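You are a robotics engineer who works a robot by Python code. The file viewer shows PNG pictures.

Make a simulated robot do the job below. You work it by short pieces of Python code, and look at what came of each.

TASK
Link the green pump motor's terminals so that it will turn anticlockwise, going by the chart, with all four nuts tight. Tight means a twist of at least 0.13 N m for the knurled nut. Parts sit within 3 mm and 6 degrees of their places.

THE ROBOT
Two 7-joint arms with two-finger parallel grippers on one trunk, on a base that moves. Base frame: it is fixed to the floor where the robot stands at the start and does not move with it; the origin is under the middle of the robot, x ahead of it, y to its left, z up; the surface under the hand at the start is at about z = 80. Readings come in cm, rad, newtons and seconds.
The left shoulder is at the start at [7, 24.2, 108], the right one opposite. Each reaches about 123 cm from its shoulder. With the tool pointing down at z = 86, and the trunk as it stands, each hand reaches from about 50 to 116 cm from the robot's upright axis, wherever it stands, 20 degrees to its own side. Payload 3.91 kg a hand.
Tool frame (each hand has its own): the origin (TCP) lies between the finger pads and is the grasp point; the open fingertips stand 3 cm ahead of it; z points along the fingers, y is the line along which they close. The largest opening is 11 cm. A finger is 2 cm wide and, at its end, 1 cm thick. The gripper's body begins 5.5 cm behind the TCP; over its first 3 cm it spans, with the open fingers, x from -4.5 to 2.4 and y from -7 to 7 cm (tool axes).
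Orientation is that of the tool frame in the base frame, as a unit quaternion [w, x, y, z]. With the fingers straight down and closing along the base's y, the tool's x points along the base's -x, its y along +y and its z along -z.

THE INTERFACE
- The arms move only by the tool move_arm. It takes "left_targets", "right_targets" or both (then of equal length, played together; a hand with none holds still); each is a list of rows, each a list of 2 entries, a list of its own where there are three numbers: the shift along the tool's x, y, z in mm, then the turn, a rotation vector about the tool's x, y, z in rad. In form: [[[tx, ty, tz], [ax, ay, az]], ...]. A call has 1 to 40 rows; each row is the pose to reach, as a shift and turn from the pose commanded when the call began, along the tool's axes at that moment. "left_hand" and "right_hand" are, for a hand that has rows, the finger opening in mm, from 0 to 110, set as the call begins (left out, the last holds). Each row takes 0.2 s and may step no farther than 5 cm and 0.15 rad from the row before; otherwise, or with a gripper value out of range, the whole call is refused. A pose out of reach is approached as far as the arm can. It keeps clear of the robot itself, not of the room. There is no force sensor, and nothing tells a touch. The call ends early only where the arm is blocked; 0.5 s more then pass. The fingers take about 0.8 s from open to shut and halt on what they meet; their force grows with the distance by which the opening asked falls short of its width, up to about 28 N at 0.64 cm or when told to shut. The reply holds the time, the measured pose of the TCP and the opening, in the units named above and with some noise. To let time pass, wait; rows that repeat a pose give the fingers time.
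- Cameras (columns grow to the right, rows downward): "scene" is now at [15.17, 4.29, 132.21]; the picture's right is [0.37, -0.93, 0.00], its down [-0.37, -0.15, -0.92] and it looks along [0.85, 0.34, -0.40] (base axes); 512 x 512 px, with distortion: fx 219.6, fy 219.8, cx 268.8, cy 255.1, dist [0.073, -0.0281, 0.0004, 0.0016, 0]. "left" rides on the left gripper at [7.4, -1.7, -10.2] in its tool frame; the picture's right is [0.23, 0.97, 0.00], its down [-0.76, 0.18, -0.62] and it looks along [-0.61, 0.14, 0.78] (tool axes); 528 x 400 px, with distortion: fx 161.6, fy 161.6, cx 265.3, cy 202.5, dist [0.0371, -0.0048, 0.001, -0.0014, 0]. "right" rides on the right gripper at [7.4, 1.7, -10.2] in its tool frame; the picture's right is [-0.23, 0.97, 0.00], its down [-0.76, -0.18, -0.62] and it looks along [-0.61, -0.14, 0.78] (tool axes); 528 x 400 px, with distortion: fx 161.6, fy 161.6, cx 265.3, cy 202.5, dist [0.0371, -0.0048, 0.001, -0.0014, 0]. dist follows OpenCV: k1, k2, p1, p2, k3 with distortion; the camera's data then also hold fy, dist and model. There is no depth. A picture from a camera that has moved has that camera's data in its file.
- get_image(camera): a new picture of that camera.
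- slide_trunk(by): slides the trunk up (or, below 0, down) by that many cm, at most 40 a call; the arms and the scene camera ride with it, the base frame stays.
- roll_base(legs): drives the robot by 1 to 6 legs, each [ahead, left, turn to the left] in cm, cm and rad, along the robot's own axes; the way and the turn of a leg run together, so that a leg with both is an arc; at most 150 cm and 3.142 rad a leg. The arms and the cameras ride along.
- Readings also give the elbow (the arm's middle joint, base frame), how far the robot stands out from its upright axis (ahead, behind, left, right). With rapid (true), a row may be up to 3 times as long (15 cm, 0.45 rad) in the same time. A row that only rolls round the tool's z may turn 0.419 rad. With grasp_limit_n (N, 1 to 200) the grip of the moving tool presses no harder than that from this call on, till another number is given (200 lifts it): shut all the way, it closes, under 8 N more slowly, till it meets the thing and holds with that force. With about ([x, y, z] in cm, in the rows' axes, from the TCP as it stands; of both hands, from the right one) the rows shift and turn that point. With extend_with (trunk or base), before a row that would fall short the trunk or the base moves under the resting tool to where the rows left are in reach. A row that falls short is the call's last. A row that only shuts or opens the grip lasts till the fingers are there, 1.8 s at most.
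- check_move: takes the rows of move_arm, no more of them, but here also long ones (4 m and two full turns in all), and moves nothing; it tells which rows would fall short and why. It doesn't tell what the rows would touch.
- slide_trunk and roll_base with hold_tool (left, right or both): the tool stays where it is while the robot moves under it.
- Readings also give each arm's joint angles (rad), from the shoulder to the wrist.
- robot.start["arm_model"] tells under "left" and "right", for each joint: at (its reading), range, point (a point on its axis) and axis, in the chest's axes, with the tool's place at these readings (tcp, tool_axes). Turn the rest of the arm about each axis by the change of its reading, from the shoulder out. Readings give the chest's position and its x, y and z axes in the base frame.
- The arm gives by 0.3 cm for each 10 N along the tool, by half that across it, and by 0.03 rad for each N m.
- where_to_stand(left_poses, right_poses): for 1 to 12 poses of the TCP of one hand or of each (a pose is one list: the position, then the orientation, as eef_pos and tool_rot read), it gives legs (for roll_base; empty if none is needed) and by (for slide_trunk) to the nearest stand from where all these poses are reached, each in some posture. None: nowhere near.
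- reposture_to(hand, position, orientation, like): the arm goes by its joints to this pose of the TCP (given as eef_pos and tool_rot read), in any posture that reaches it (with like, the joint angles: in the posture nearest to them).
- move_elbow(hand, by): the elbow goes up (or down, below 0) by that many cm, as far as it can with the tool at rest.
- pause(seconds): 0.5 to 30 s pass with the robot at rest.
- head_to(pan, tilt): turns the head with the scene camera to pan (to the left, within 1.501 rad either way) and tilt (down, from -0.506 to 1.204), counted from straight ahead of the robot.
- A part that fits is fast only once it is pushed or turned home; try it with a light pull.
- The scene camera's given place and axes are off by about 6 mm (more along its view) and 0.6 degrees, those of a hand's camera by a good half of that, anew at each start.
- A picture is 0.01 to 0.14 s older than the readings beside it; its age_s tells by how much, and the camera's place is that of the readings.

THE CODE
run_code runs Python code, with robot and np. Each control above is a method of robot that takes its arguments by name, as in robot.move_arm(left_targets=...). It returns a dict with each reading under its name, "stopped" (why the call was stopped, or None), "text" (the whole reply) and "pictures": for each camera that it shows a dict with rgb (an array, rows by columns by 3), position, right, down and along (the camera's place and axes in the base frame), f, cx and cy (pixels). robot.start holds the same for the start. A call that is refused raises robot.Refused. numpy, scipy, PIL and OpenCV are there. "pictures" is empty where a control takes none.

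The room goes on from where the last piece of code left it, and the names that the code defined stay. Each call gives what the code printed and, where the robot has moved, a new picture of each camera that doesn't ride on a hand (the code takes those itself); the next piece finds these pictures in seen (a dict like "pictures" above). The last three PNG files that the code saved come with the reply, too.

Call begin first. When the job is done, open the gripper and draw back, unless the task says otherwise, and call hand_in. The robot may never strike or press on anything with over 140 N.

Request:
begin()

```text
The code runs in /workdir/runs/start0.
time: 0.0
left_eef_pos: [53.83, 71.26, 120.39]
left_tool_rot: [0.0, 0.0, 1.0, 0.0]
left_finger_gap: 10.99
left_joint angles: [0.3, 1.815, 0.105, 1.744, 1.883, -1.918, 0.204]
left_elbow: [6.41, 76.62, 121.85]
right_eef_pos: [78.57, 11.51, 121.69]
right_tool_rot: [0.0, -0.001, 1.0, -0.001]
right_finger_gap: 10.99
right_joint angles: [1.777, 0.185, -1.208, 1.361, -1.449, 1.993, -1.902]
right_elbow: [59.22, -30.94, 120.31]
trunk travel left (down, up): [-52.5, 41.5]
robot x, y, heading: [0.31, -0.08, -0.0]
stands out: [84.4, 27.0, 85.4, 39.4]
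chest position: [0.83, 0.57, 108.07]
chest axes: [[1.0, 0.0, -0.0081], [0.0, 1.0, -0.0051], [0.0081, 0.0051, 1.0]]
head pan, tilt: [0.379, 0.405]
at 0 s; pictures: scene
```

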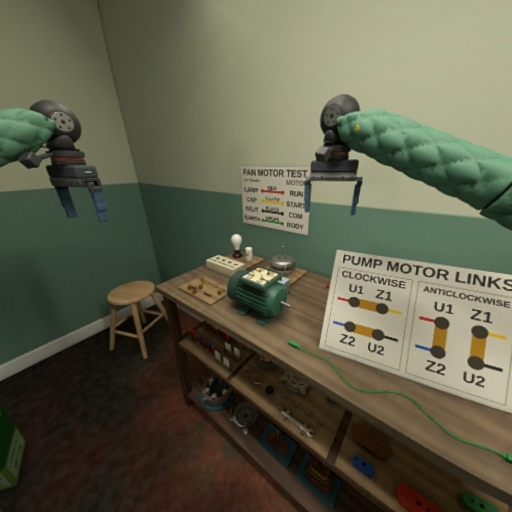

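```python
from PIL import Image
import cv2, json
print(robot.start.keys())
print({k:v for k,v in robot.start.items() if k not in ('pictures','text')})
def save(p,name,scale=2,crop=None):
    im=Image.fromarray(p['rgb'])
    if crop: im=im.crop(crop)
    im=im.resize((int(im.width*scale),int(im.height*scale)),Image.LANCZOS); im.save(name)
for c in ['left','right']:
    r=robot.get_image(camera=c)
    p=r['pictures'][c]
    print({k:v for k,v in p.items() if k!='rgb'})
    save(p,c+'.png')
p=robot.start['pictures']['scene']
save(p,'scene.png',4,(160,210,400,400))
```

```text
dict_keys(['stopped', 'text', 'time', 'left_eef_pos', 'left_tool_rot', 'left_finger_gap', 'left_joint angles', 'left_elbow', 'right_eef_pos', 'right_tool_rot', 'right_finger_gap', 'right_joint angles', 'right_elbow', 'trunk travel left (down, up)', 'robot x, y, heading', 'stands out', 'chest position', 'chest axes', 'head pan, tilt', 'pictures', 'arm_model'])
{'stopped': None, 'time': 0.0, 'left_eef_pos': [53.83, 71.26, 120.39], 'left_tool_rot': [0.0, 0.0, 1.0, 0.0], 'left_finger_gap': 10.99, 'left_joint angles': [0.3, 1.815, 0.105, 1.744, 1.883, -1.918, 0.204], 'left_elbow': [6.41, 76.62, 121.85], 'right_eef_pos': [78.57, 11.51, 121.69], 'right_tool_rot': [0.0, -0.001, 1.0, -0.001], 'right_finger_gap': 10.99, 'right_joint angles': [1.777, 0.185, -1.208, 1.361, -1.449, 1.993, -1.902], 'right_elbow': [59.22, -30.94, 120.31], 'trunk travel left (down, up)': [-52.5, 41.5], 'robot x, y, heading': [0.31, -0.08, -0.0], 'stands out': [84.4, 27.0, 85.4, 39.4], 'chest position': [0.83, 0.57, 108.07], 'chest axes': [[1.0, 0.0, -0.0081], [0.0, 1.0, -0.0051], [0.0081, 0.0051, 1.0]], 'head pan, tilt': [0.379, 0.405], 'arm_model': {'left': {'at': [0.30002, 1.81462, 0.10542, 1.74393, 1.88356, -1.91794, 0.20385], 'range':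 [[-1.15192, 2.96706], [-0.40143, 2.56563], [-2.56563, 2.56563], [0.03491, 2.51327], [-2.86234, 2.86234], [-2.00713, 2.00713], [-3.00197, 3.00197]], 'point': [[6.13, 15.04, 0.2], [6.13, 23.7, 0.24], [4.94, 39.43, 4.06], [5.57, 76.02, 14.43], [20.51, 76.45, 21.17], [51.59, 69.87, 33.13], [51.68, 69.92, 27.63]], 'axis': [[0.0, -1.0, -0.0051], [0.9529, -0.0015, 0.3032], [0.0732, -0.9692, -0.2349], [0.3929, 0.2446, -0.8865], [-0.9156, 0.1939, -0.3523], [-0.2024, -0.9792, -0.0129], [-0.0153, -0.01, 0.9998]], 'slides': [False, False, False, False, False, False, False], 'tcp': [51.88, 70.06, 14.14], 'tool_axes': [[-0.9999, 0.0001, -0.0153], [-0.0001, 1.0, 0.01], [0.0153, 0.01, -0.9998]]}, 'right': {'at': [1.77622, 0.18483, -1.20864, 1.36223, -1.4481, 1.99317, -1.90154], 'range': [[-1.15192, 2.96706], [-0.40143, 2.56563], [-2.56563, 2.56563], [0.03491, 2.51327], [-2.86234, 2.86234], [-2.00713, 2.00713], [-3.00197, 3.00197]], 'point': [[6.13, -16.13, 0.04], [6.13, -24.8, 0.0], [21.71, -27.79, 3.36], [58.43, -31.38, 12.65], [66.47, -19.04, 19.84], [76.31, 10.12, 34.17], [76.4, 10.17, 28.67]], 'axis': [[0.0, -1.0, -0.0051], [0.2119, 0.0049, -0.9773], [0.9607, -0.1848, 0.2073], [-0.2618, -0.3528, 0.8983], [0.2898, 0.8591, 0.4219], [-0.9457, 0.3248, -0.0118], [0.0155, 0.0087, -0.9998]], 'slides': [False, False, False, False, False, False, False], 'tcp': [76.6, 10.29, 15.17], 'tool_axes': [[-0.9999, 0.0001, -0.0155], [0.0, 1.0, 0.0087], [0.0155, 0.0087, -0.9998]]}}}
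{'position': array([ 46.36,  69.52, 130.6 ]), 'right': array([-0.226 ,  0.9742,  0.0023]), 'down': array([0.7628, 0.1755, 0.6222]), 'along': array([ 0.6057,  0.1423, -0.7828]), 'f': 161.6, 'cx': 265.3, 'cy': 202.5, 'fy': 161.6, 'dist': array([ 0.0371, -0.0048,  0.001 , -0.0014,  0.    ]), 'model': 'radial', 'age_s': 0.029}
{'position': array([ 71.19,  13.26, 131.95]), 'right': array([ 2.290e-01,  9.734e-01, -3.000e-04]), 'down': array([ 0.7618, -0.179 ,  0.6225]), 'along': array([ 0.606 , -0.1427, -0.7826]), 'f': 161.6, 'cx': 265.3, 'cy': 202.5, 'fy': 161.6, 'dist': array([ 0.0371, -0.0048,  0.001 , -0.0014,  0.    ]), 'model': 'radial', 'age_s': 0.048}
at 0 s; pictures: left.png, right.png, scene.png
```

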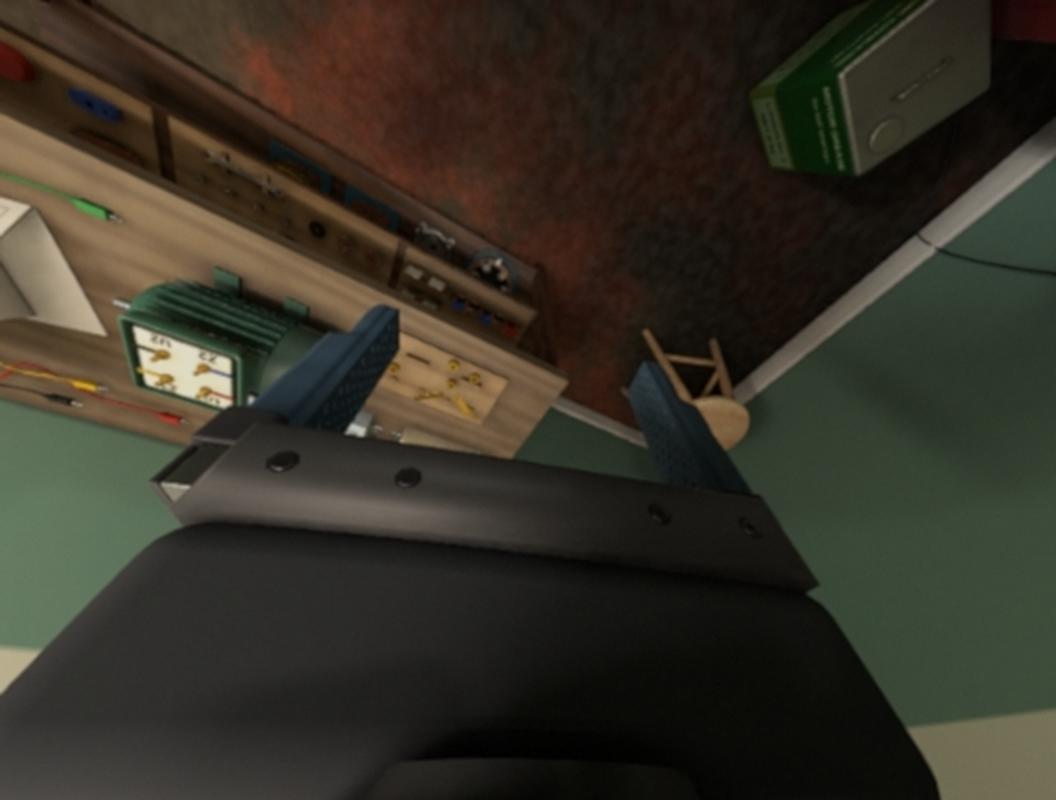

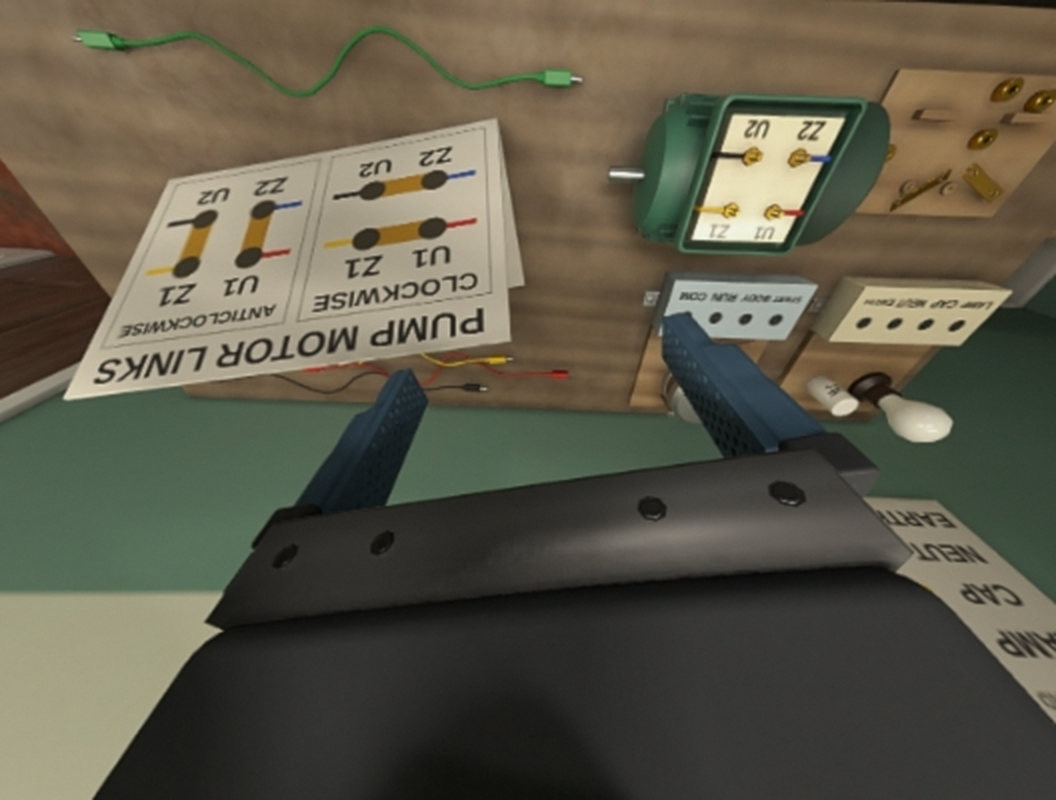

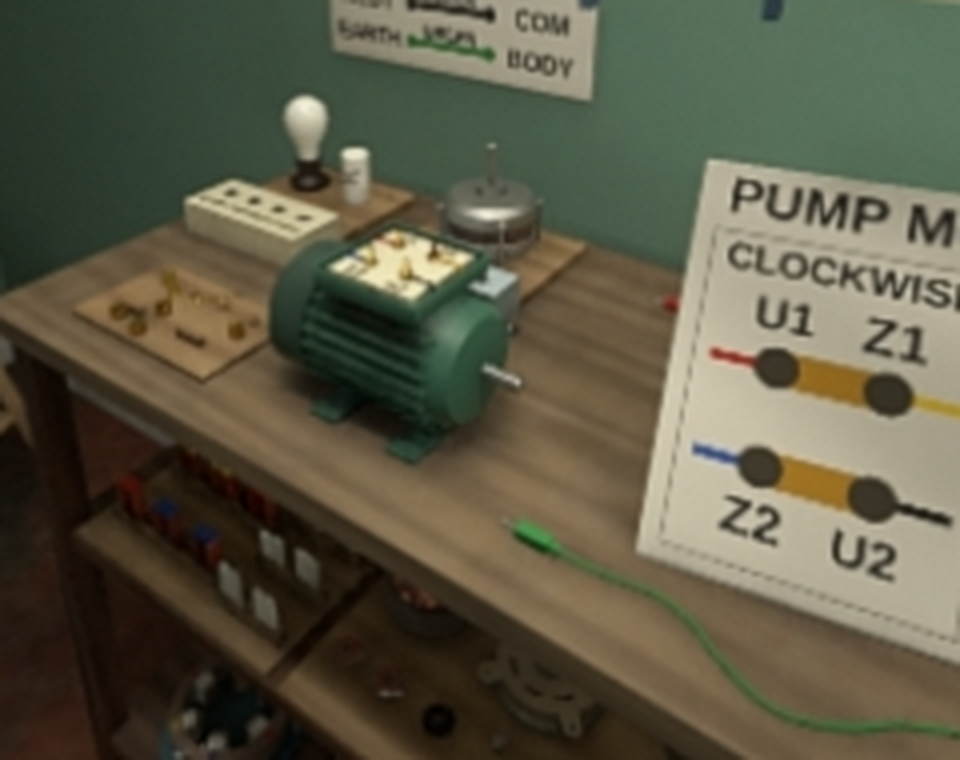

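```python
from scipy.spatial.transform import Rotation as Rot, Slerp
S={'r':robot.start}
def upd(r):
    if 'left_eef_pos' in r: S['r']=r
    return r
def q2R(q): return Rot.from_quat([q[1],q[2],q[3],q[0]])
def R2q(R):
    x,y,z,w=R.as_quat(); return [w,x,y,z]
def pose(h,r=None):
    r=r or S['r']
    return np.array(r[h+'_eef_pos'],float), q2R(r[h+'_tool_rot'])
DOWN=q2R([0,0,1,0])
def down(yaw=0): return Rot.from_rotvec([0,0,np.radians(yaw)])*DOWN
def ray(p,u,v):
    K=np.array([[p['f'],0,p['cx']],[0,p.get('fy',p['f']),p['cy']],[0,0,1]])
    xy=cv2.undistortPointsIter(np.array([[[u,v]]],float),K,np.array(p['dist'],float),None,None,(3,100,1e-9))[0,0]
    d=xy[0]*np.array(p['right'])+xy[1]*np.array(p['down'])+np.array(p['along'])
    return np.array(p['position'],float),d/np.linalg.norm(d)
def onz(p,u,v,z):
    o,d=ray(p,u,v); return o+d*(z-o[2])/d[2]
def proj(p,X):
    X=np.atleast_2d(X)-np.array(p['position'])
    M=np.array([p['right'],p['down'],p['along']])
    Xc=X@M.T
    K=np.array([[p['f'],0,p['cx']],[0,p.get('fy',p['f']),p['cy']],[0,0,1]])
    return cv2.projectPoints(Xc.astype(float),np.zeros(3),np.zeros(3),K,np.array(p['dist'],float))[0][:,0]
def tri(obs):
    A=np.zeros((3,3));b=np.zeros(3);rs=[]
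    for p,u,v in obs:
        o,d=ray(p,u,v);M=np.eye(3)-np.outer(d,d);A+=M;b+=M@o;rs.append((o,M))
    X=np.linalg.solve(A,b)
    return X,[round(float(np.linalg.norm(M@(X-o))),3) for o,M in rs]
def shot(c):
    r=upd(robot.get_image(camera=c)); p=r['pictures'][c]; p['r']={k:v for k,v in r.items() if k not in('pictures',)}; return p
np.set_printoptions(precision=3,suppress=True)
L0=shot('left');R0=shot('right');S0=robot.start['pictures']['scene']
print(R0['r'].keys())
print({k:v for k,v in S0.items() if k!='rgb'})
print('U2',tri([(R0,752/2,156/2),(L0,160/2,355/2),(S0,160+406/4,210+272/4)]))
print('Z2',tri([(R0,797/2,158/2),(L0,203/2,369/2),(S0,160+372/4,210+256/4)]))
print('plug',tri([(R0,581/2,80/2),(L0,121/2,218/2),(S0,160+504/4,210+522/4)]))
print('mat corner',tri([(R0,899/2,69/2),(S0,160+204/4,210+379/4)]))
for uv in [(568,380),(0,117),(515,457)]: print(onz(L0,uv[0]/2,uv[1]/2,80))
for uv in [(1007,90),(1042,101),(984,139),(888,152),(982,182),(920,190),(932,115),(1022,119)]: print(onz(R0,uv[0]/2,uv[1]/2,81))
for uv in [(498,119),(168,180)]: print('chart',onz(R0,uv[0]/2,uv[1]/2,80))
```

```text
dict_keys(['stopped', 'text', 'taken'])
{'position': array([ 15.17,   4.29, 132.21]), 'right': array([ 0.37 , -0.929,  0.002]), 'down': array([-0.373, -0.15 , -0.916]), 'along': array([ 0.851,  0.338, -0.402]), 'f': 219.6, 'cx': 268.8, 'cy': 255.1, 'fy': 219.8, 'dist': array([ 0.073, -0.028,  0.   ,  0.002,  0.   ]), 'model': 'radial', 'age_s': 0.024}
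U2 (array([76.277, 31.419, 95.009]), [0.811, 0.438, 0.715])
Z2 (array([77.45 , 35.269, 95.047]), [0.738, 0.333, 0.593])
plug (array([66.971, 19.332, 79.725]), [0.789, 0.401, 0.562])
mat corner (array([75.087, 53.92 , 78.412]), [0.872, 0.872])
[78.069 84.228 80.   ]
[58.544 11.638 80.   ]
[101.119  78.675  80.   ]
[79.564 65.041 81.   ]
[81.537 69.323 81.   ]
[83.849 65.171 81.   ]
[82.468 55.003 81.   ]
[88.701 67.475 81.   ]
[87.789 60.558 81.   ]
[79.938 58.279 81.   ]
[82.809 68.211 81.   ]
chart [68.23  10.006 80.   ]
chart [ 64.869 -32.898  80.   ]
at 0 s; pictures: none, as the robot has not moved
```

```python
r=upd(robot.head_to(pan=1.3,tilt=0.8))
p=shot('scene'); save(p,'scene.png',2)
print(onz(L0,1056/2,150/2,0),onz(L0,740/2,405/2,0), onz(L0,770/2,168/2,0), onz(L0,753/2,95/2,0))
S1=p
```

```text
[ 13.769 227.802   0.   ] [123.336 197.533   0.   ] [ 35.567 146.217   0.   ] [ 22.159 129.938   0.   ]
at 2 s; pictures: scene, scene.png
```

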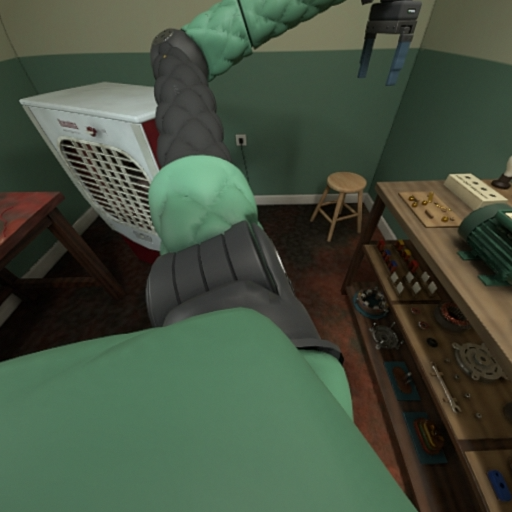

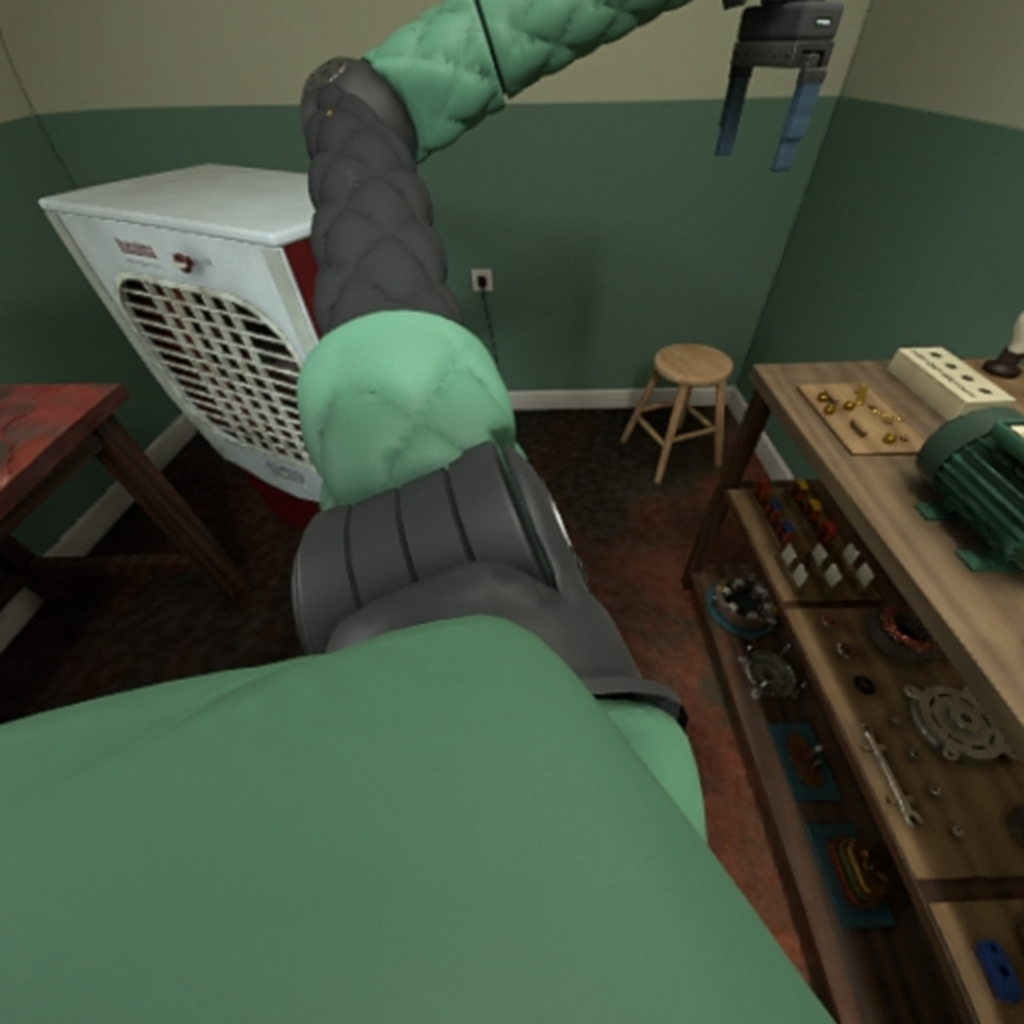

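```python
print('cooler foot',onz(S1,305/2,525/2,0),'table foot',onz(S1,238/2,595/2,0),'table corner',onz(S1,122/2,385/2,75), 'bench leg',onz(S1,688/2,588/2,0),'bench corner',onz(S1,753/2,365/2,80))
for z in (90,100,110): print(z,onz(S1,275/2,240/2,z),onz(S1,42/2,203/2,z))
print(robot.where_to_stand(right_poses=[[[77,33,98],R2q(down(-15))],[[83,69,82],R2q(down(-15))]]) )
```

```text
cooler foot [-48.581 145.411   0.   ] table foot [-67.105 117.818   0.   ] table corner [-57.288 121.552  75.   ] bench leg [80.375 78.487  0.   ] bench corner [77.069 83.199 80.   ]
90 [-24.455 165.341  90.   ] [-106.019  231.319   90.   ]
100 [-15.962 124.784 100.   ] [-76.39  173.664 100.   ]
110 [ -7.469  84.226 110.   ] [-46.761 116.01  110.   ]
Traceback (most recent call last):
  File "code4", line 4, in <module>
    print(robot.where_to_stand(right_poses=[[[77,33,98],R2q(down(-15))],[[83,69,82],R2q(down(-15))]]) )
          ~~~~~~~~~~~~~~~~~~~~^^^^^^^^^^^^^^^^^^^^^^^^^^^^^^^^^^^^^^^^^^^^^^^^^^^^^^^^^^^^^^^^^^^^^^^
Refused: a pose must be a list of 7 entries
at 2 s; pictures: none, as the robot has not moved
```

```python
r=upd(robot.roll_base(legs=[[6,55,0],[0,0,-0.262]]))
print(r['text'])
r=upd(robot.head_to(pan=0.0,tilt=0.65))
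```

```text
time: 7.2
left_eef_pos: [76.57, 109.45, 120.53]
left_tool_rot: [-0.001, 0.132, 0.991, 0.0]
left_finger_gap: 10.99
left_joint angles: [0.298, 1.815, 0.106, 1.744, 1.885, -1.918, 0.204]
left_elbow: [32.47, 126.75, 122.22]
right_eef_pos: [84.88, 45.25, 121.56]
right_tool_rot: [0.0, 0.132, 0.991, -0.001]
right_finger_gap: 10.99
right_joint angles: [1.777, 0.185, -1.21, 1.361, -1.447, 1.995, -1.902]
right_elbow: [55.16, 9.63, 120.31]
trunk travel left (down, up): [-52.5, 41.5]
robot x, y, heading: [6.47, 54.81, -0.265]
stands out: [84.5, 27.0, 85.3, 39.5]
chest position: [7.04, 54.93, 107.87]
chest axes: [[0.9654, -0.2607, -0.0083], [0.2606, 0.9654, -0.0045], [0.0091, 0.0022, 1.0]]
head pan, tilt: [1.3, 0.798]
at 9 s; pictures: scene
```

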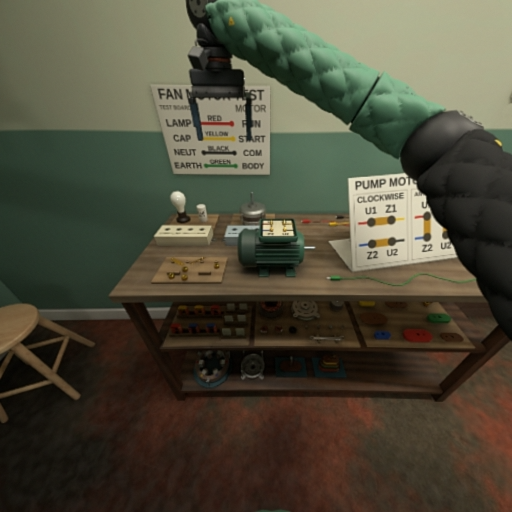

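```python
CMD={h:pose(h) for h in('left','right')}
def rows_to(h,wps,step=3.0,astep=0.12,start=None):
    p0,R0_=start or CMD[h]
    rows=[];pc,Rc=p0,R0_
    for (p,R) in wps:
        p=np.array(p,float); 
        dr=(Rc.inv()*R).as_rotvec()
        n=max(1,int(np.ceil(np.linalg.norm(p-pc)/step)),int(np.ceil(np.linalg.norm(dr)/astep)))
        for i in range(1,n+1):
            pi=pc+(p-pc)*i/n; Ri=Rc*Rot.from_rotvec(dr*i/n)
            rows.append([[float(x) for x in R0_.inv().apply(pi-p0)*10],[float(x) for x in (R0_.inv()*Ri).as_rotvec()]])
        pc,Rc=p,R
    return rows,(pc,Rc)
def err(h):
    p,R=pose(h);pc,Rc=CMD[h]
    return p-pc,np.degrees((R*Rc.inv()).as_rotvec())
def go(h,p=None,R=None,grip=None,step=3.0,astep=0.12,hold=0,quiet=False,**kw):
    p=CMD[h][0] if p is None else np.array(p,float); R=CMD[h][1] if R is None else R
    rows,end=rows_to(h,[(p,R)],step,astep)
    rows+= [rows[-1]]*hold
    assert len(rows)<=40,len(rows)
    a={h+'_targets':rows}
    if grip is not None: a[h+'_hand']=grip
    r=upd(robot.move_arm(**a,**kw))
    CMD[h]=end
    if r['stopped']: 
        print('STOPPED',r['stopped']); print(r['text']); CMD[h]=pose(h)
    if not quiet:
        e=err(h); print(h,'t',r['time'],'pos',pose(h)[0],'err',e[0],e[1],'gap',r[h+'_finger_gap'],'j7',r[h+'_joint angles'][6])
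    return r
def chk(h,p,R):
    rows,_=rows_to(h,[(p,R)],10,0.4)
    return robot.check_move(**{h+'_targets':rows})['text']
print(chk('right',[83,62,95],down(-15)))
r=go('right',[84,62,110],down(-15))
r=go('right',[84,62,97],down(-15))
print(r['text'])
A1=shot('right');save(A1,'a.png')
```

```text
every row is in reach
right t 11.7 pos [ 84.06  61.76 110.24] err [ 0.06 -0.24  0.24] [-0.114  0.015 -0.061] gap 10.99 j7 -1.775
right t 13.3 pos [83.78 61.59 96.96] err [-0.22 -0.41 -0.04] [-0.114  0.015 -0.061] gap 10.99 j7 -1.738
time: 13.3
left_eef_pos: [76.49, 109.65, 120.39]
left_tool_rot: [-0.001, 0.131, 0.991, -0.001]
left_finger_gap: 10.99
left_joint angles: [0.304, 1.812, 0.103, 1.749, 1.881, -1.918, 0.208]
left_elbow: [32.21, 126.8, 122.1]
right_eef_pos: [83.78, 61.59, 96.96]
right_tool_rot: [0.0, 0.131, 0.991, -0.001]
right_finger_gap: 10.99
right_joint angles: [1.723, 0.033, -1.599, 1.44, -1.422, 1.564, -1.738]
right_elbow: [58.88, 17.62, 116.43]
right joints allow a turn about the tool's z of: [4.887, -1.222]
trunk travel left (down, up): [-52.5, 41.5]
robot x, y, heading: [6.47, 54.83, -0.264]
stands out: [78.4, 27.0, 85.5, 31.1]
chest position: [7.07, 55.11, 108.05]
chest axes: [[0.9657, -0.2595, -0.008], [0.2595, 0.9657, -0.006], [0.0093, 0.0037, 1.0]]
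head pan, tilt: [0.002, 0.649]
at 13 s; pictures: scene, a.png
```

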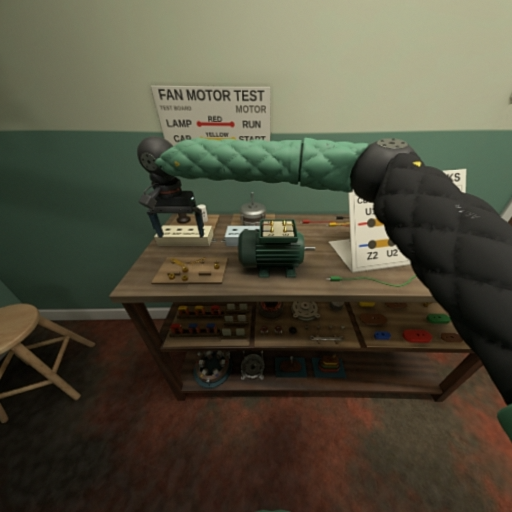

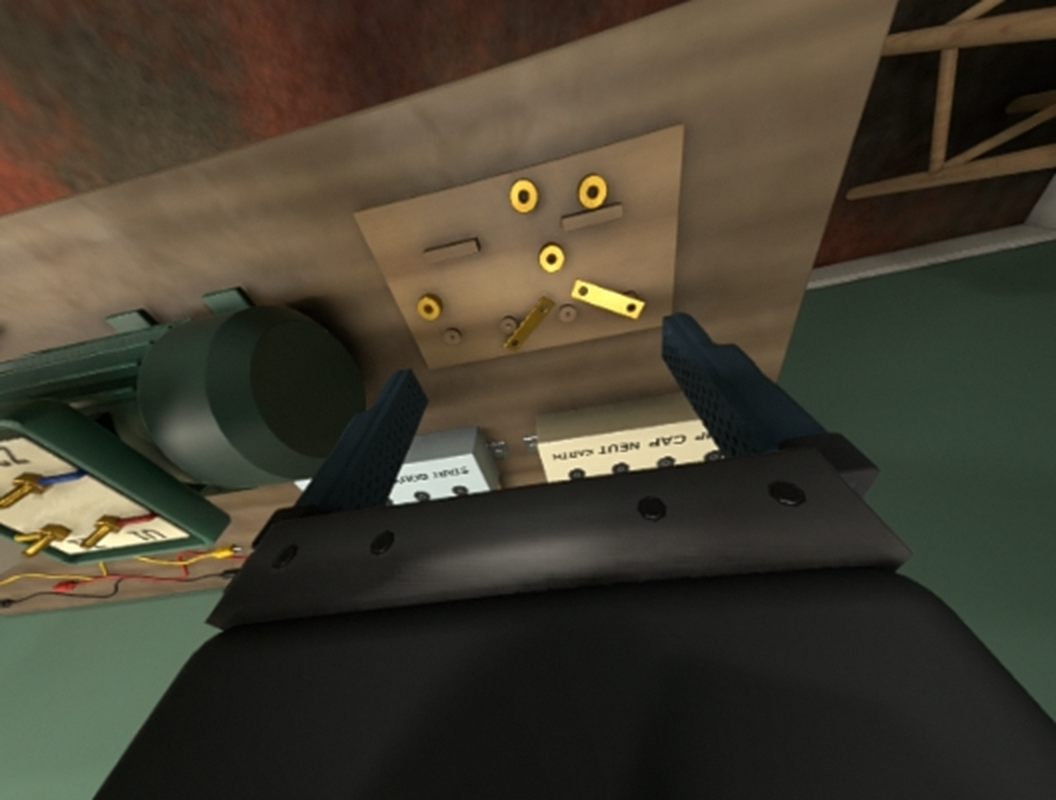

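```python
for i in range(6):
    r=upd(robot.pause(seconds=0.5)); print(r['right_eef_pos'],r['right_tool_rot'],r['chest position'],r['robot x, y, heading'],r['right_joint angles'])
A1=shot('right'); print(A1['position'],A1['r'])
r=go('right',[86,62,89],down(-15),hold=3)
A2=shot('right');save(A2,'a.png',4,(150,40,400,230))
r=go('right',[92,60.4,90],down(-15),hold=3)
A3=shot('right');save(A3,'b.png',4,(150,0,400,190))
```

```text
[83.81, 61.57, 96.97] [0.0, 0.131, 0.991, -0.001] [7.07, 55.1, 108.05] [6.47, 54.83, -0.264] [1.723, 0.033, -1.599, 1.44, -1.422, 1.564, -1.738]
[83.8, 61.58, 96.98] [0.0, 0.131, 0.991, -0.001] [7.07, 55.11, 108.05] [6.47, 54.83, -0.264] [1.723, 0.033, -1.599, 1.44, -1.422, 1.564, -1.738]
[83.8, 61.58, 96.98] [0.0, 0.131, 0.991, -0.001] [7.07, 55.11, 108.05] [6.47, 54.83, -0.264] [1.723, 0.033, -1.599, 1.44, -1.422, 1.564, -1.738]
[83.8, 61.58, 96.98] [0.0, 0.131, 0.991, -0.001] [7.07, 55.11, 108.05] [6.47, 54.83, -0.264] [1.723, 0.033, -1.599, 1.44, -1.422, 1.564, -1.738]
[83.8, 61.58, 96.98] [0.0, 0.131, 0.991, -0.001] [7.07, 55.11, 108.05] [6.47, 54.83, -0.264] [1.723, 0.033, -1.599, 1.44, -1.422, 1.564, -1.738]
[83.8, 61.58, 96.98] [0.0, 0.131, 0.991, -0.001] [7.07, 55.11, 108.05] [6.47, 54.83, -0.264] [1.723, 0.033, -1.599, 1.44, -1.422, 1.564, -1.738]
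[ 77.2   65.25 107.32] {'stopped': None, 'text': 'taken', 'taken': ''}
right t 17.6 pos [85.73 61.81 88.9 ] err [-0.27 -0.19 -0.1 ] [-0.114  0.015 -0.061] gap 10.99 j7 -1.768
right t 18.9 pos [91.6  60.05 90.13] err [-0.4  -0.35  0.13] [-0.114  0.015 -0.061] gap 10.99 j7 -1.902
at 19 s; pictures: scene, a.png, b.png
```

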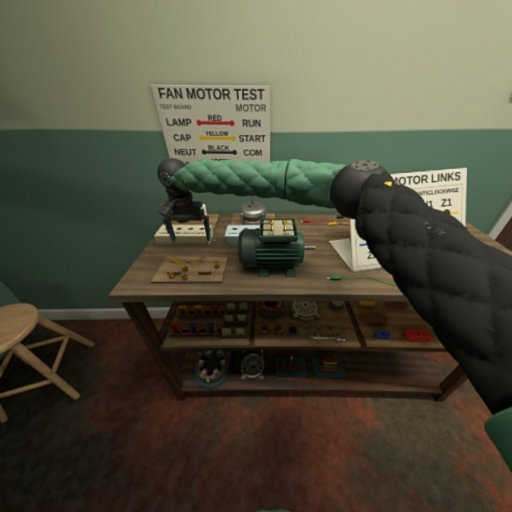

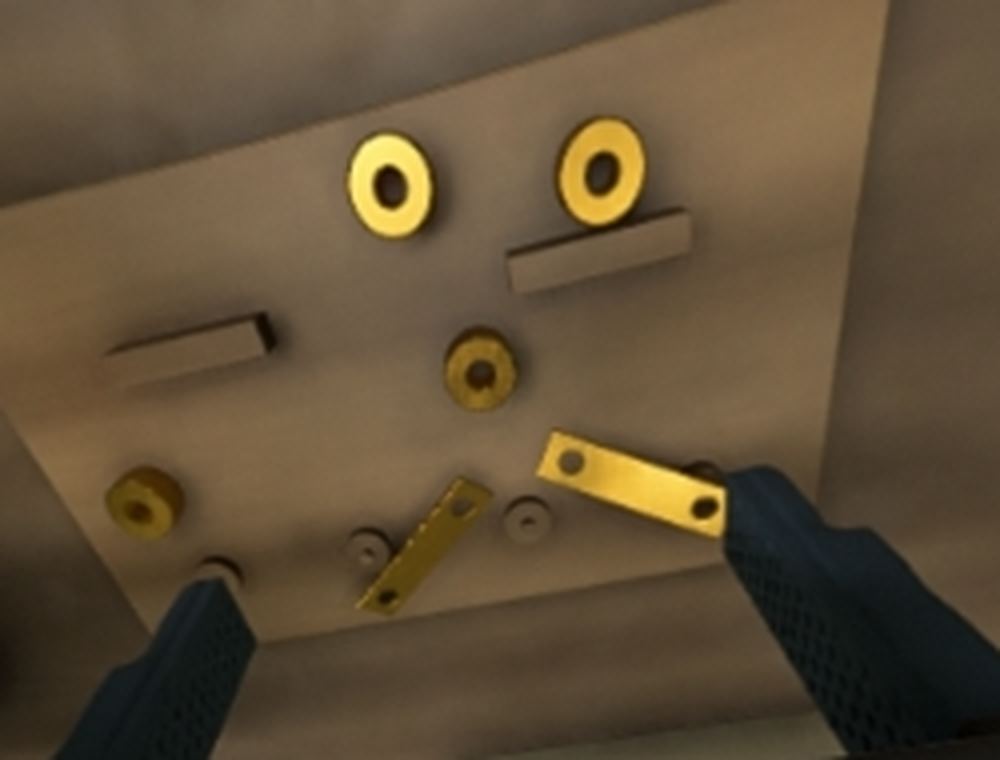

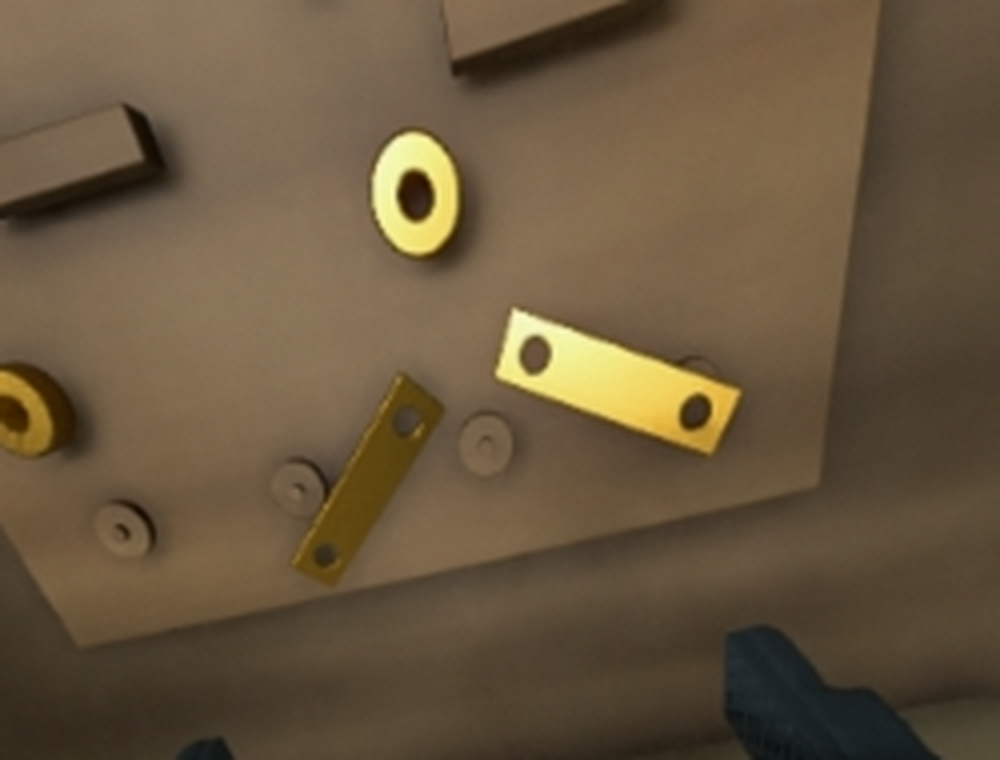

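```python
print('nut c',tri([(A1,551/2,258/2),(A2,150+481/4,40+372/4),(A3,150+416/4,195/4)]))
print('linkA h1',tri([(A1,583/2,291/2),(A2,150+571/4,40+461/4),(A3,150+535/4,355/4)]))
print('linkA h2',tri([(A1,632/2,307/2),(A2,150+705/4,40+508/4),(A3,150+695/4,411/4)]))
print('linkB h1',tri([(A2,150+463/4,40+503/4),(A3,150+407/4,421/4)]))
print('linkB h2',tri([(A2,150+387/4,40+598/4),(A3,150+326/4,555/4)]))
print('mat corner',tri([(A1,429/2,368/2),(A3,150+79/4,648/4)]))
V=[A1,A2,A3]
for yaw in (40,-75,-135):
    r=go('right',[87,62,89],down(yaw),astep=0.14,hold=3)
    V.append(shot('right'))
for i in (3,4,5): save(V[i],f'v{i}.png',4,(130,40,400,260))
```

```text
nut c (array([83.304, 63.59 , 82.643]), [0.045, 0.074, 0.033])
linkA h1 (array([86.762, 64.665, 81.935]), [0.062, 0.064, 0.043])
linkA h2 (array([89.43 , 67.484, 82.665]), [0.104, 0.026, 0.088])
linkB h1 (array([86.488, 61.396, 81.725]), [0.064, 0.064])
linkB h2 (array([88.074, 57.852, 82.094]), [0.032, 0.032])
mat corner (array([86.993, 49.066, 81.171]), [0.029, 0.029])
right t 21.0 pos [86.91 61.63 89.17] err [-0.09 -0.37  0.17] [-0.039  0.108  0.133] gap 10.99 j7 -2.752
right t 24.7 pos [86.96 61.76 89.19] err [-0.04 -0.24  0.19] [0.07  0.091 0.114] gap 10.99 j7 -0.744
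right t 27.0 pos [86.97 61.73 89.23] err [-0.03 -0.27  0.23] [ 0.194 -0.168 -0.078] gap 10.99 j7 0.302
at 27 s; pictures: scene, v3.png, v4.png, v5.png
```

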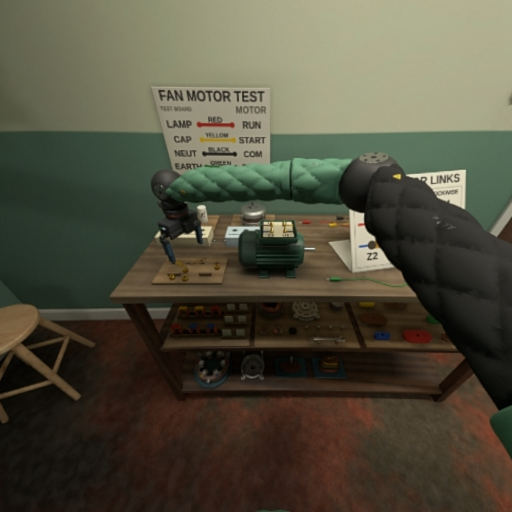

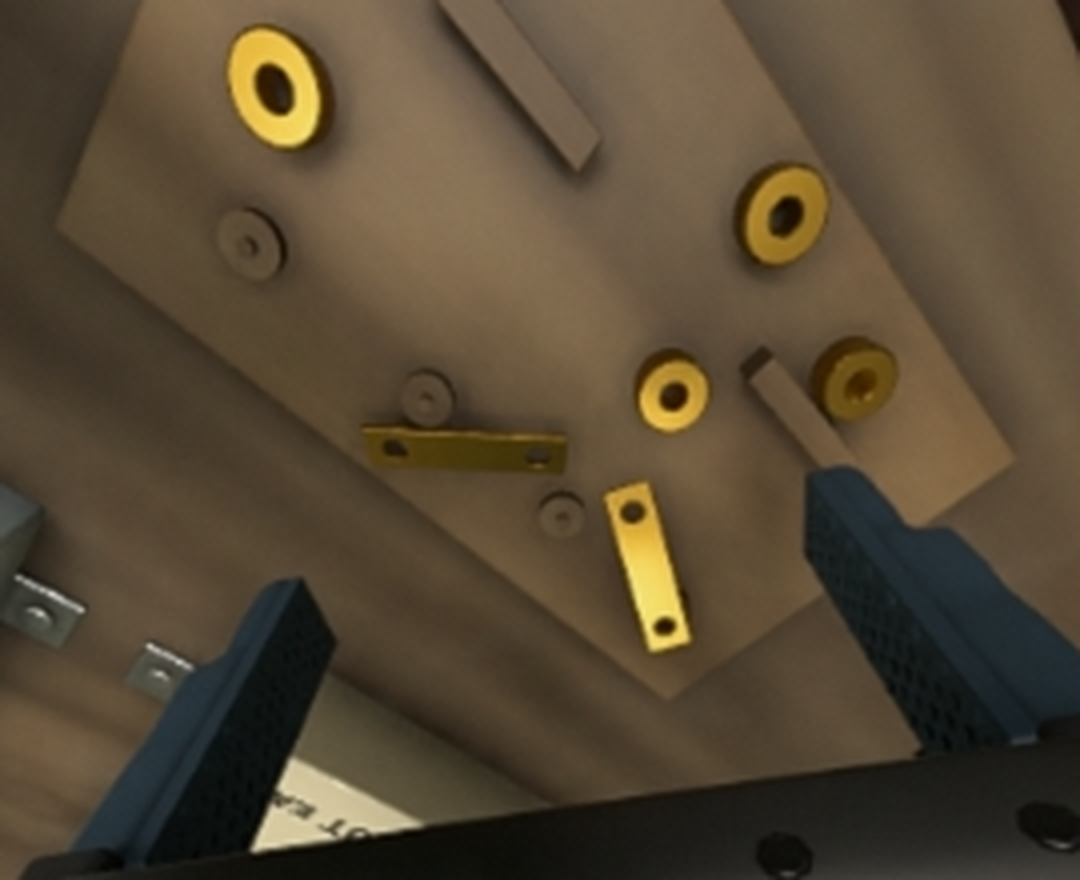

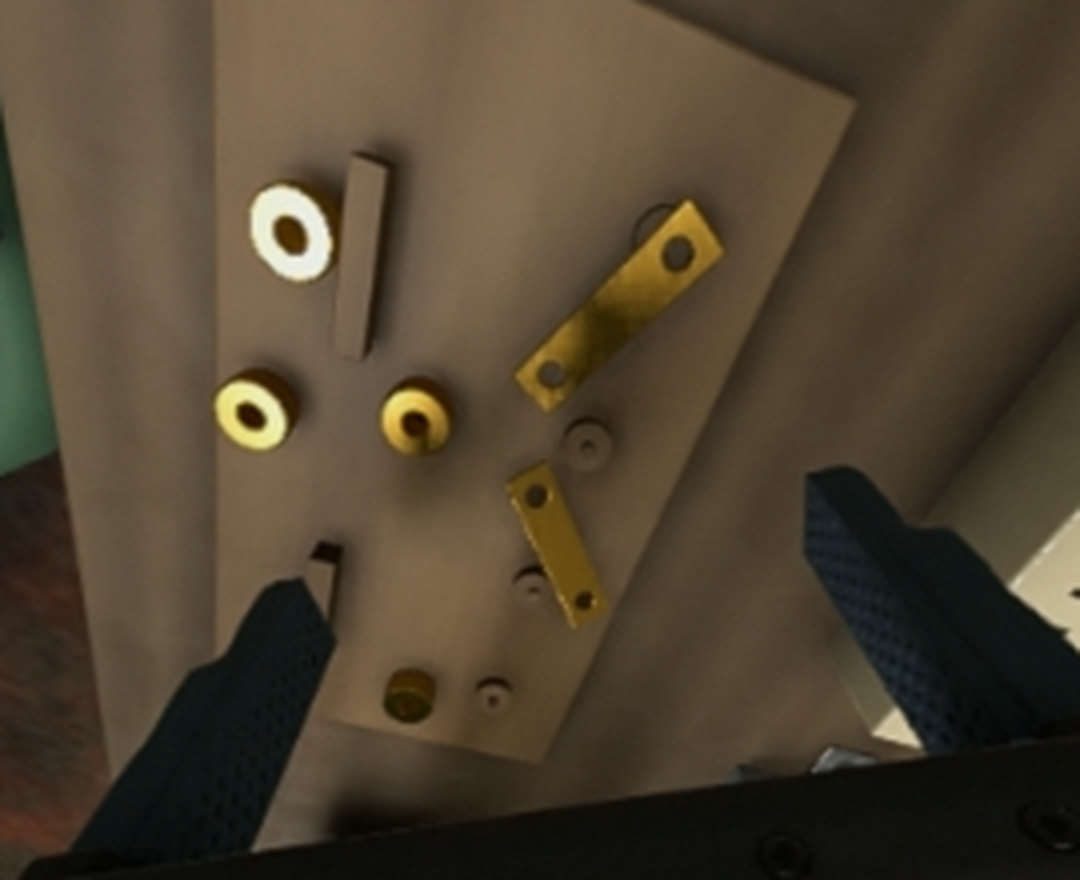

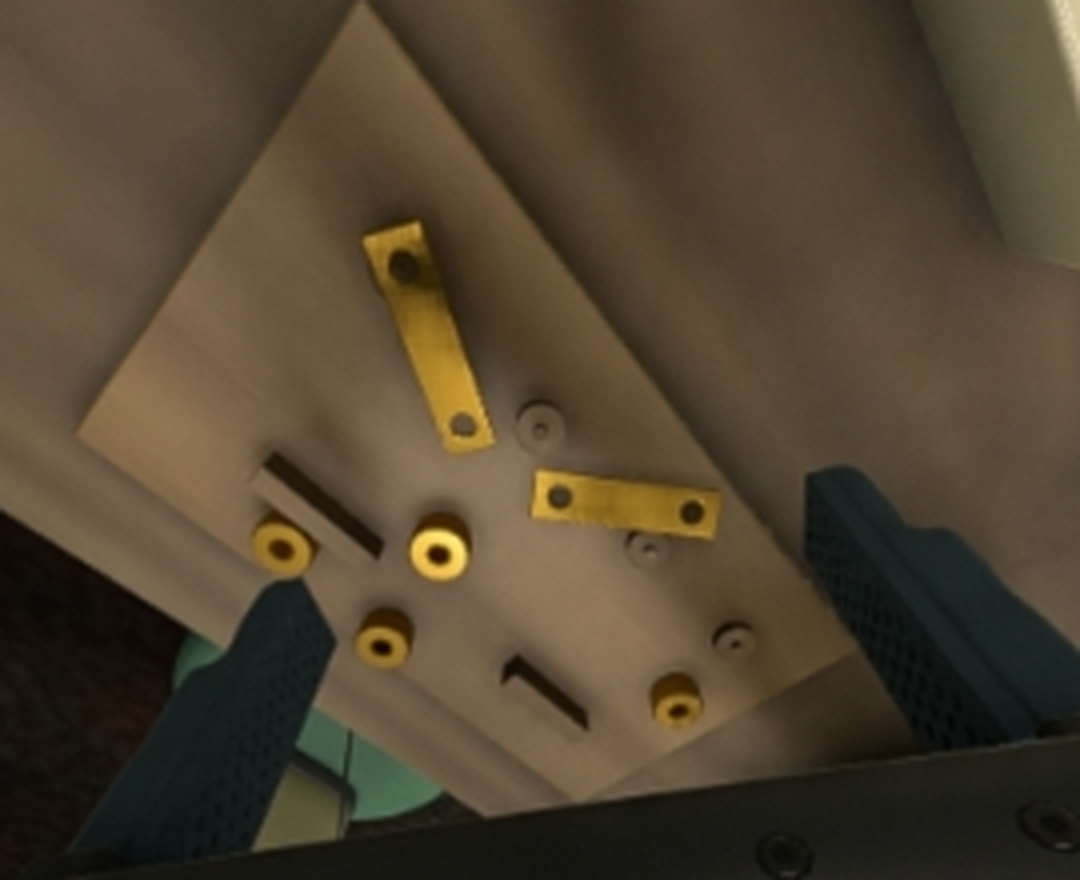

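```python
from scipy.optimize import least_squares
def U(pt,scale,o=(0,0)): return (o[0]+(pt[0]+.5)/scale-.5,o[1]+(pt[1]+.5)/scale-.5)
OBS=[]
def add(p,d,scale,o=(0,0)):
    for k,v in d.items(): OBS.append((p,k,U(v,scale,o)))
add(V[0],dict(n1=(524,196),n2=(593,190),n3=(551,258),n4=(429,307),mFR=(355,213),mFL=(684,125),mBR=(429,368),A1=(583,291),A2=(632,307)),2)
add(V[1],dict(n1=(390,186),n2=(602,172),n3=(481,372),n4=(139,511),A1=(571,461),A2=(705,508),B1=(463,503),B2=(387,598),Aa=(555,429),Ab=(536,475),Ba=(464,476),Bb=(493,492),Bc=(357,604),Bd=(390,616),p2=(369,551),p3=(528,521)),4,(150,40))
add(V[2],dict(n3=(416,195),A1=(535,355),A2=(695,411),B1=(407,421),B2=(326,555),Aa=(514,308),Ab=(496,375),Ac=(742,390),Ad=(712,456),Ba=(401,372),Bb=(445,407),Bc=(292,565),Bd=(332,587),mBR=(79,648),mBL=(819,485),p1=(121,532),p2=(297,490),p3=(486,445)),4,(150,0))
add(V[3],dict(n1=(785,215),n2=(861,382),n3=(674,396),n4=(274,88),A1=(632,512),A2=(665,626),B1=(538,457),B2=(395,448),Aa=(648,481),Ab=(604,492),Ac=(691,642),Ad=(649,653),Ba=(567,436),Bb=(565,473),Bc=(362,427),Bd=(373,466),mBR=(55,229),mBL=(669,699),mFL=(1015,461),p1=(247,246),p2=(427,399),p3=(562,517)),4,(130,40))
add(V[4],dict(n1=(251,415),n2=(290,234),n3=(415,423),A1=(552,374),A2=(678,254),B1=(536,495),B2=(584,600),Aa=(515,377),Ab=(548,412),Ac=(689,198),Ad=(724,250),Ba=(507,485),Bb=(547,462),Bc=(574,629),Bd=(609,607),mBL=(857,99),mBR=(541,763),p3=(588,447)),4,(130,40))
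add(V[5],dict(n1=(382,647),n2=(281,549),n3=(438,554),n4=(678,710),A1=(462,425),A2=(403,266),B1=(559,496),B2=(692,512),Aa=(449,454),Ab=(495,444),Ac=(362,239),Ad=(419,220),Ba=(531,517),Bb=(536,470),Bc=(715,539),Bd=(721,492),mFL=(78,433),mBL=(362,0),p3=(541,429)),4,(130,40))
def corr(p,c):
    M=np.array([p['right'],p['down'],p['along']]).T
    u,_,vt=np.linalg.svd(M);M=u@vt
    q=dict(p);q['position']=np.array(p['position'])+M@c[:3]
    M2=M@Rot.from_rotvec(c[3:6]).as_matrix()
    q['right'],q['down'],q['along']=M2.T
    return q
def ba(OBS,c0=np.zeros(6),verbose=True):
    names=sorted({k for _,k,_ in OBS}); names=[n for n in names if sum(k==n for _,k,_ in OBS)>1]
    O=[o for o in OBS if o[1] in names]
    X0=np.array([tri([(corr(p,c0),*uv) for p,k,uv in O if k==n])[0] for n in names])
    ps={id(p):p for p,_,_ in O}
    grp={i:[(names.index(k),uv) for p,k,uv in O if id(p)==i] for i in ps}
    def f(x):
        c=x[:6];X=x[6:].reshape(-1,3);res=[]
        for i,p in ps.items():
            q=corr(p,c); res.append((proj(q,X[[g[0] for g in grp[i]]])-np.array([g[1] for g in grp[i]])).ravel()/0.35)
        return np.concatenate(res+[c[:3]/0.3,c[3:]/0.006])
    s=least_squares(f,np.r_[c0,X0.ravel()],loss='soft_l1',x_scale='jac')
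    cov=np.linalg.inv(s.jac.T@s.jac)
    if verbose: print('cal',s.x[:3],s.x[3:6]*1000,'sd',np.sqrt(np.diag(cov))[:6]*[1,1,1,1000,1000,1000],'rms px',np.sqrt(np.mean(s.fun[:-6]**2))*.35)
    return s.x[:6],dict(zip(names,s.x[6:].reshape(-1,3)))
CAL,P=ba(OBS)
for k,v in P.items(): print(k,v)
for L in 'AB':
    print(L,np.linalg.norm(P[L+'1']-P[L+'2']),np.linalg.norm(P[L+'a']-P[L+'b']),np.linalg.norm(P[L+'c']-P[L+'d']),np.linalg.norm(P[L+'a']-P[L+'c']),np.linalg.norm(P[L+'b']-P[L+'d']))
```

```text
cal [-0.071  0.033  0.172] [-1.571 -8.255  9.634] sd [0.056 0.211 0.267 2.26  2.766 2.348] rms px 0.34344276808509117
A1 [86.828 64.446 81.746]
A2 [89.521 67.204 82.499]
Aa [85.851 64.389 81.634]
Ab [86.748 63.453 81.57 ]
Ac [89.565 68.167 82.723]
Ad [90.51  67.243 82.72 ]
B1 [86.485 61.2   81.851]
B2 [88.067 57.583 81.857]
Ba [85.602 61.613 82.069]
Bb [86.702 62.11  81.603]
Bc [87.8   56.633 82.057]
Bd [88.912 57.159 81.608]
mBL [92.923 69.725 81.472]
mBR [86.853 49.108 81.337]
mFL [80.929 73.32  81.486]
n1 [79.262 63.487 82.524]
n2 [81.135 67.379 82.553]
n3 [83.367 63.428 82.56 ]
n4 [82.045 53.373 82.482]
p1 [85.037 53.218 82.026]
p2 [86.439 57.917 81.799]
p3 [87.855 62.632 81.836]
A 3.927419890384269 1.2975686113191753 1.3218659641334367 5.409156663733738 5.4618857393842255
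B 3.948092408486419 1.2942796122227063 1.3092847714643325 5.443217305490348 5.422230164480278
at 27 s; pictures: none, as the robot has not moved
```

```python
Sn=seen['scene']
print('chart TL',tri([(S0,336,250),(Sn,349,178),(R0,511/2,342/2)]))
r=go('right',[84,60,106],down(-15),astep=0.14)
r=go('right',[79.5,33,104],down(-15),hold=3)
print(r['right_elbow'])
T=[shot('right')]
save(T[0],'t0.png',4,(130,40,400,260))
```

```text
chart TL (array([ 83.672,   8.335, 105.96 ]), [0.522, 0.471, 0.292])
right t 30.5 pos [ 83.9   59.81 106.07] err [-0.1  -0.19  0.07] [-0.099  0.129  0.295] gap 10.99 j7 -1.766
right t 33.5 pos [ 79.33  32.65 104.09] err [-0.17 -0.35  0.09] [ 0.015  0.114 -0.061] gap 10.99 j7 -1.925
[46.9, -5.57, 117.14]
at 33 s; pictures: scene, t0.png
```

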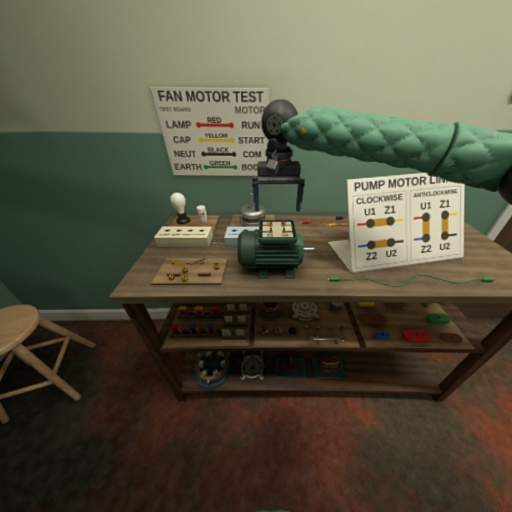

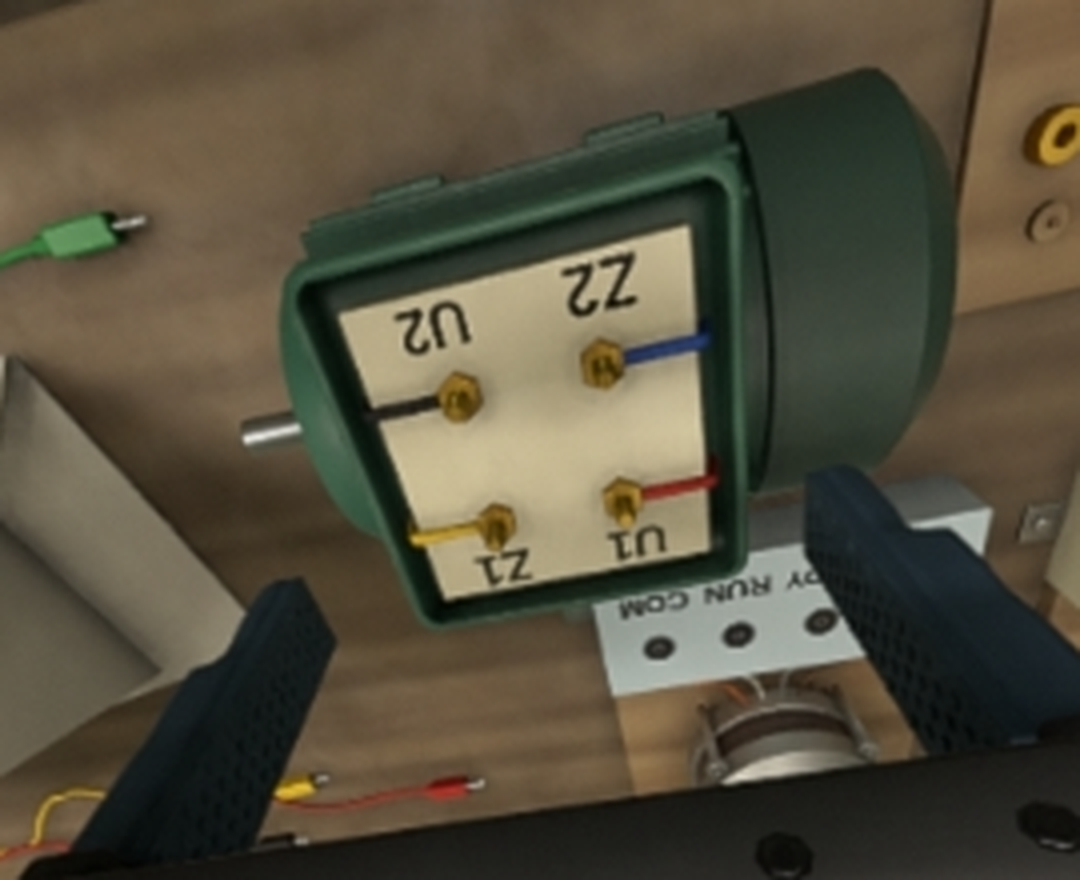

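```python
r=go('right',[74,34,102],down(-15),hold=3);T.append(shot('right'))
r=go('right',[77,30,102],down(45),hold=3,astep=.14);T.append(shot('right'))
r=go('right',[79,37,102],down(-100),hold=3,astep=.14);T.append(shot('right'))
for i in (1,2,3): save(T[i],f't{i}.png',6,(180,100,350,250))
```

```text
right t 34.7 pos [ 73.66  33.67 102.11] err [-0.34 -0.33  0.11] [ 0.015  0.114 -0.061] gap 10.99 j7 -1.827
right t 37.0 pos [ 76.8   29.69 102.02] err [-0.2  -0.31  0.02] [ 0.018  0.256 -0.184] gap 10.99 j7 -2.967
right t 41.5 pos [ 78.75  36.74 102.13] err [-0.25 -0.26  0.13] [-0.133  0.337  0.022] gap 10.99 j7 -0.387
at 42 s; pictures: scene, t1.png, t2.png, t3.png
```

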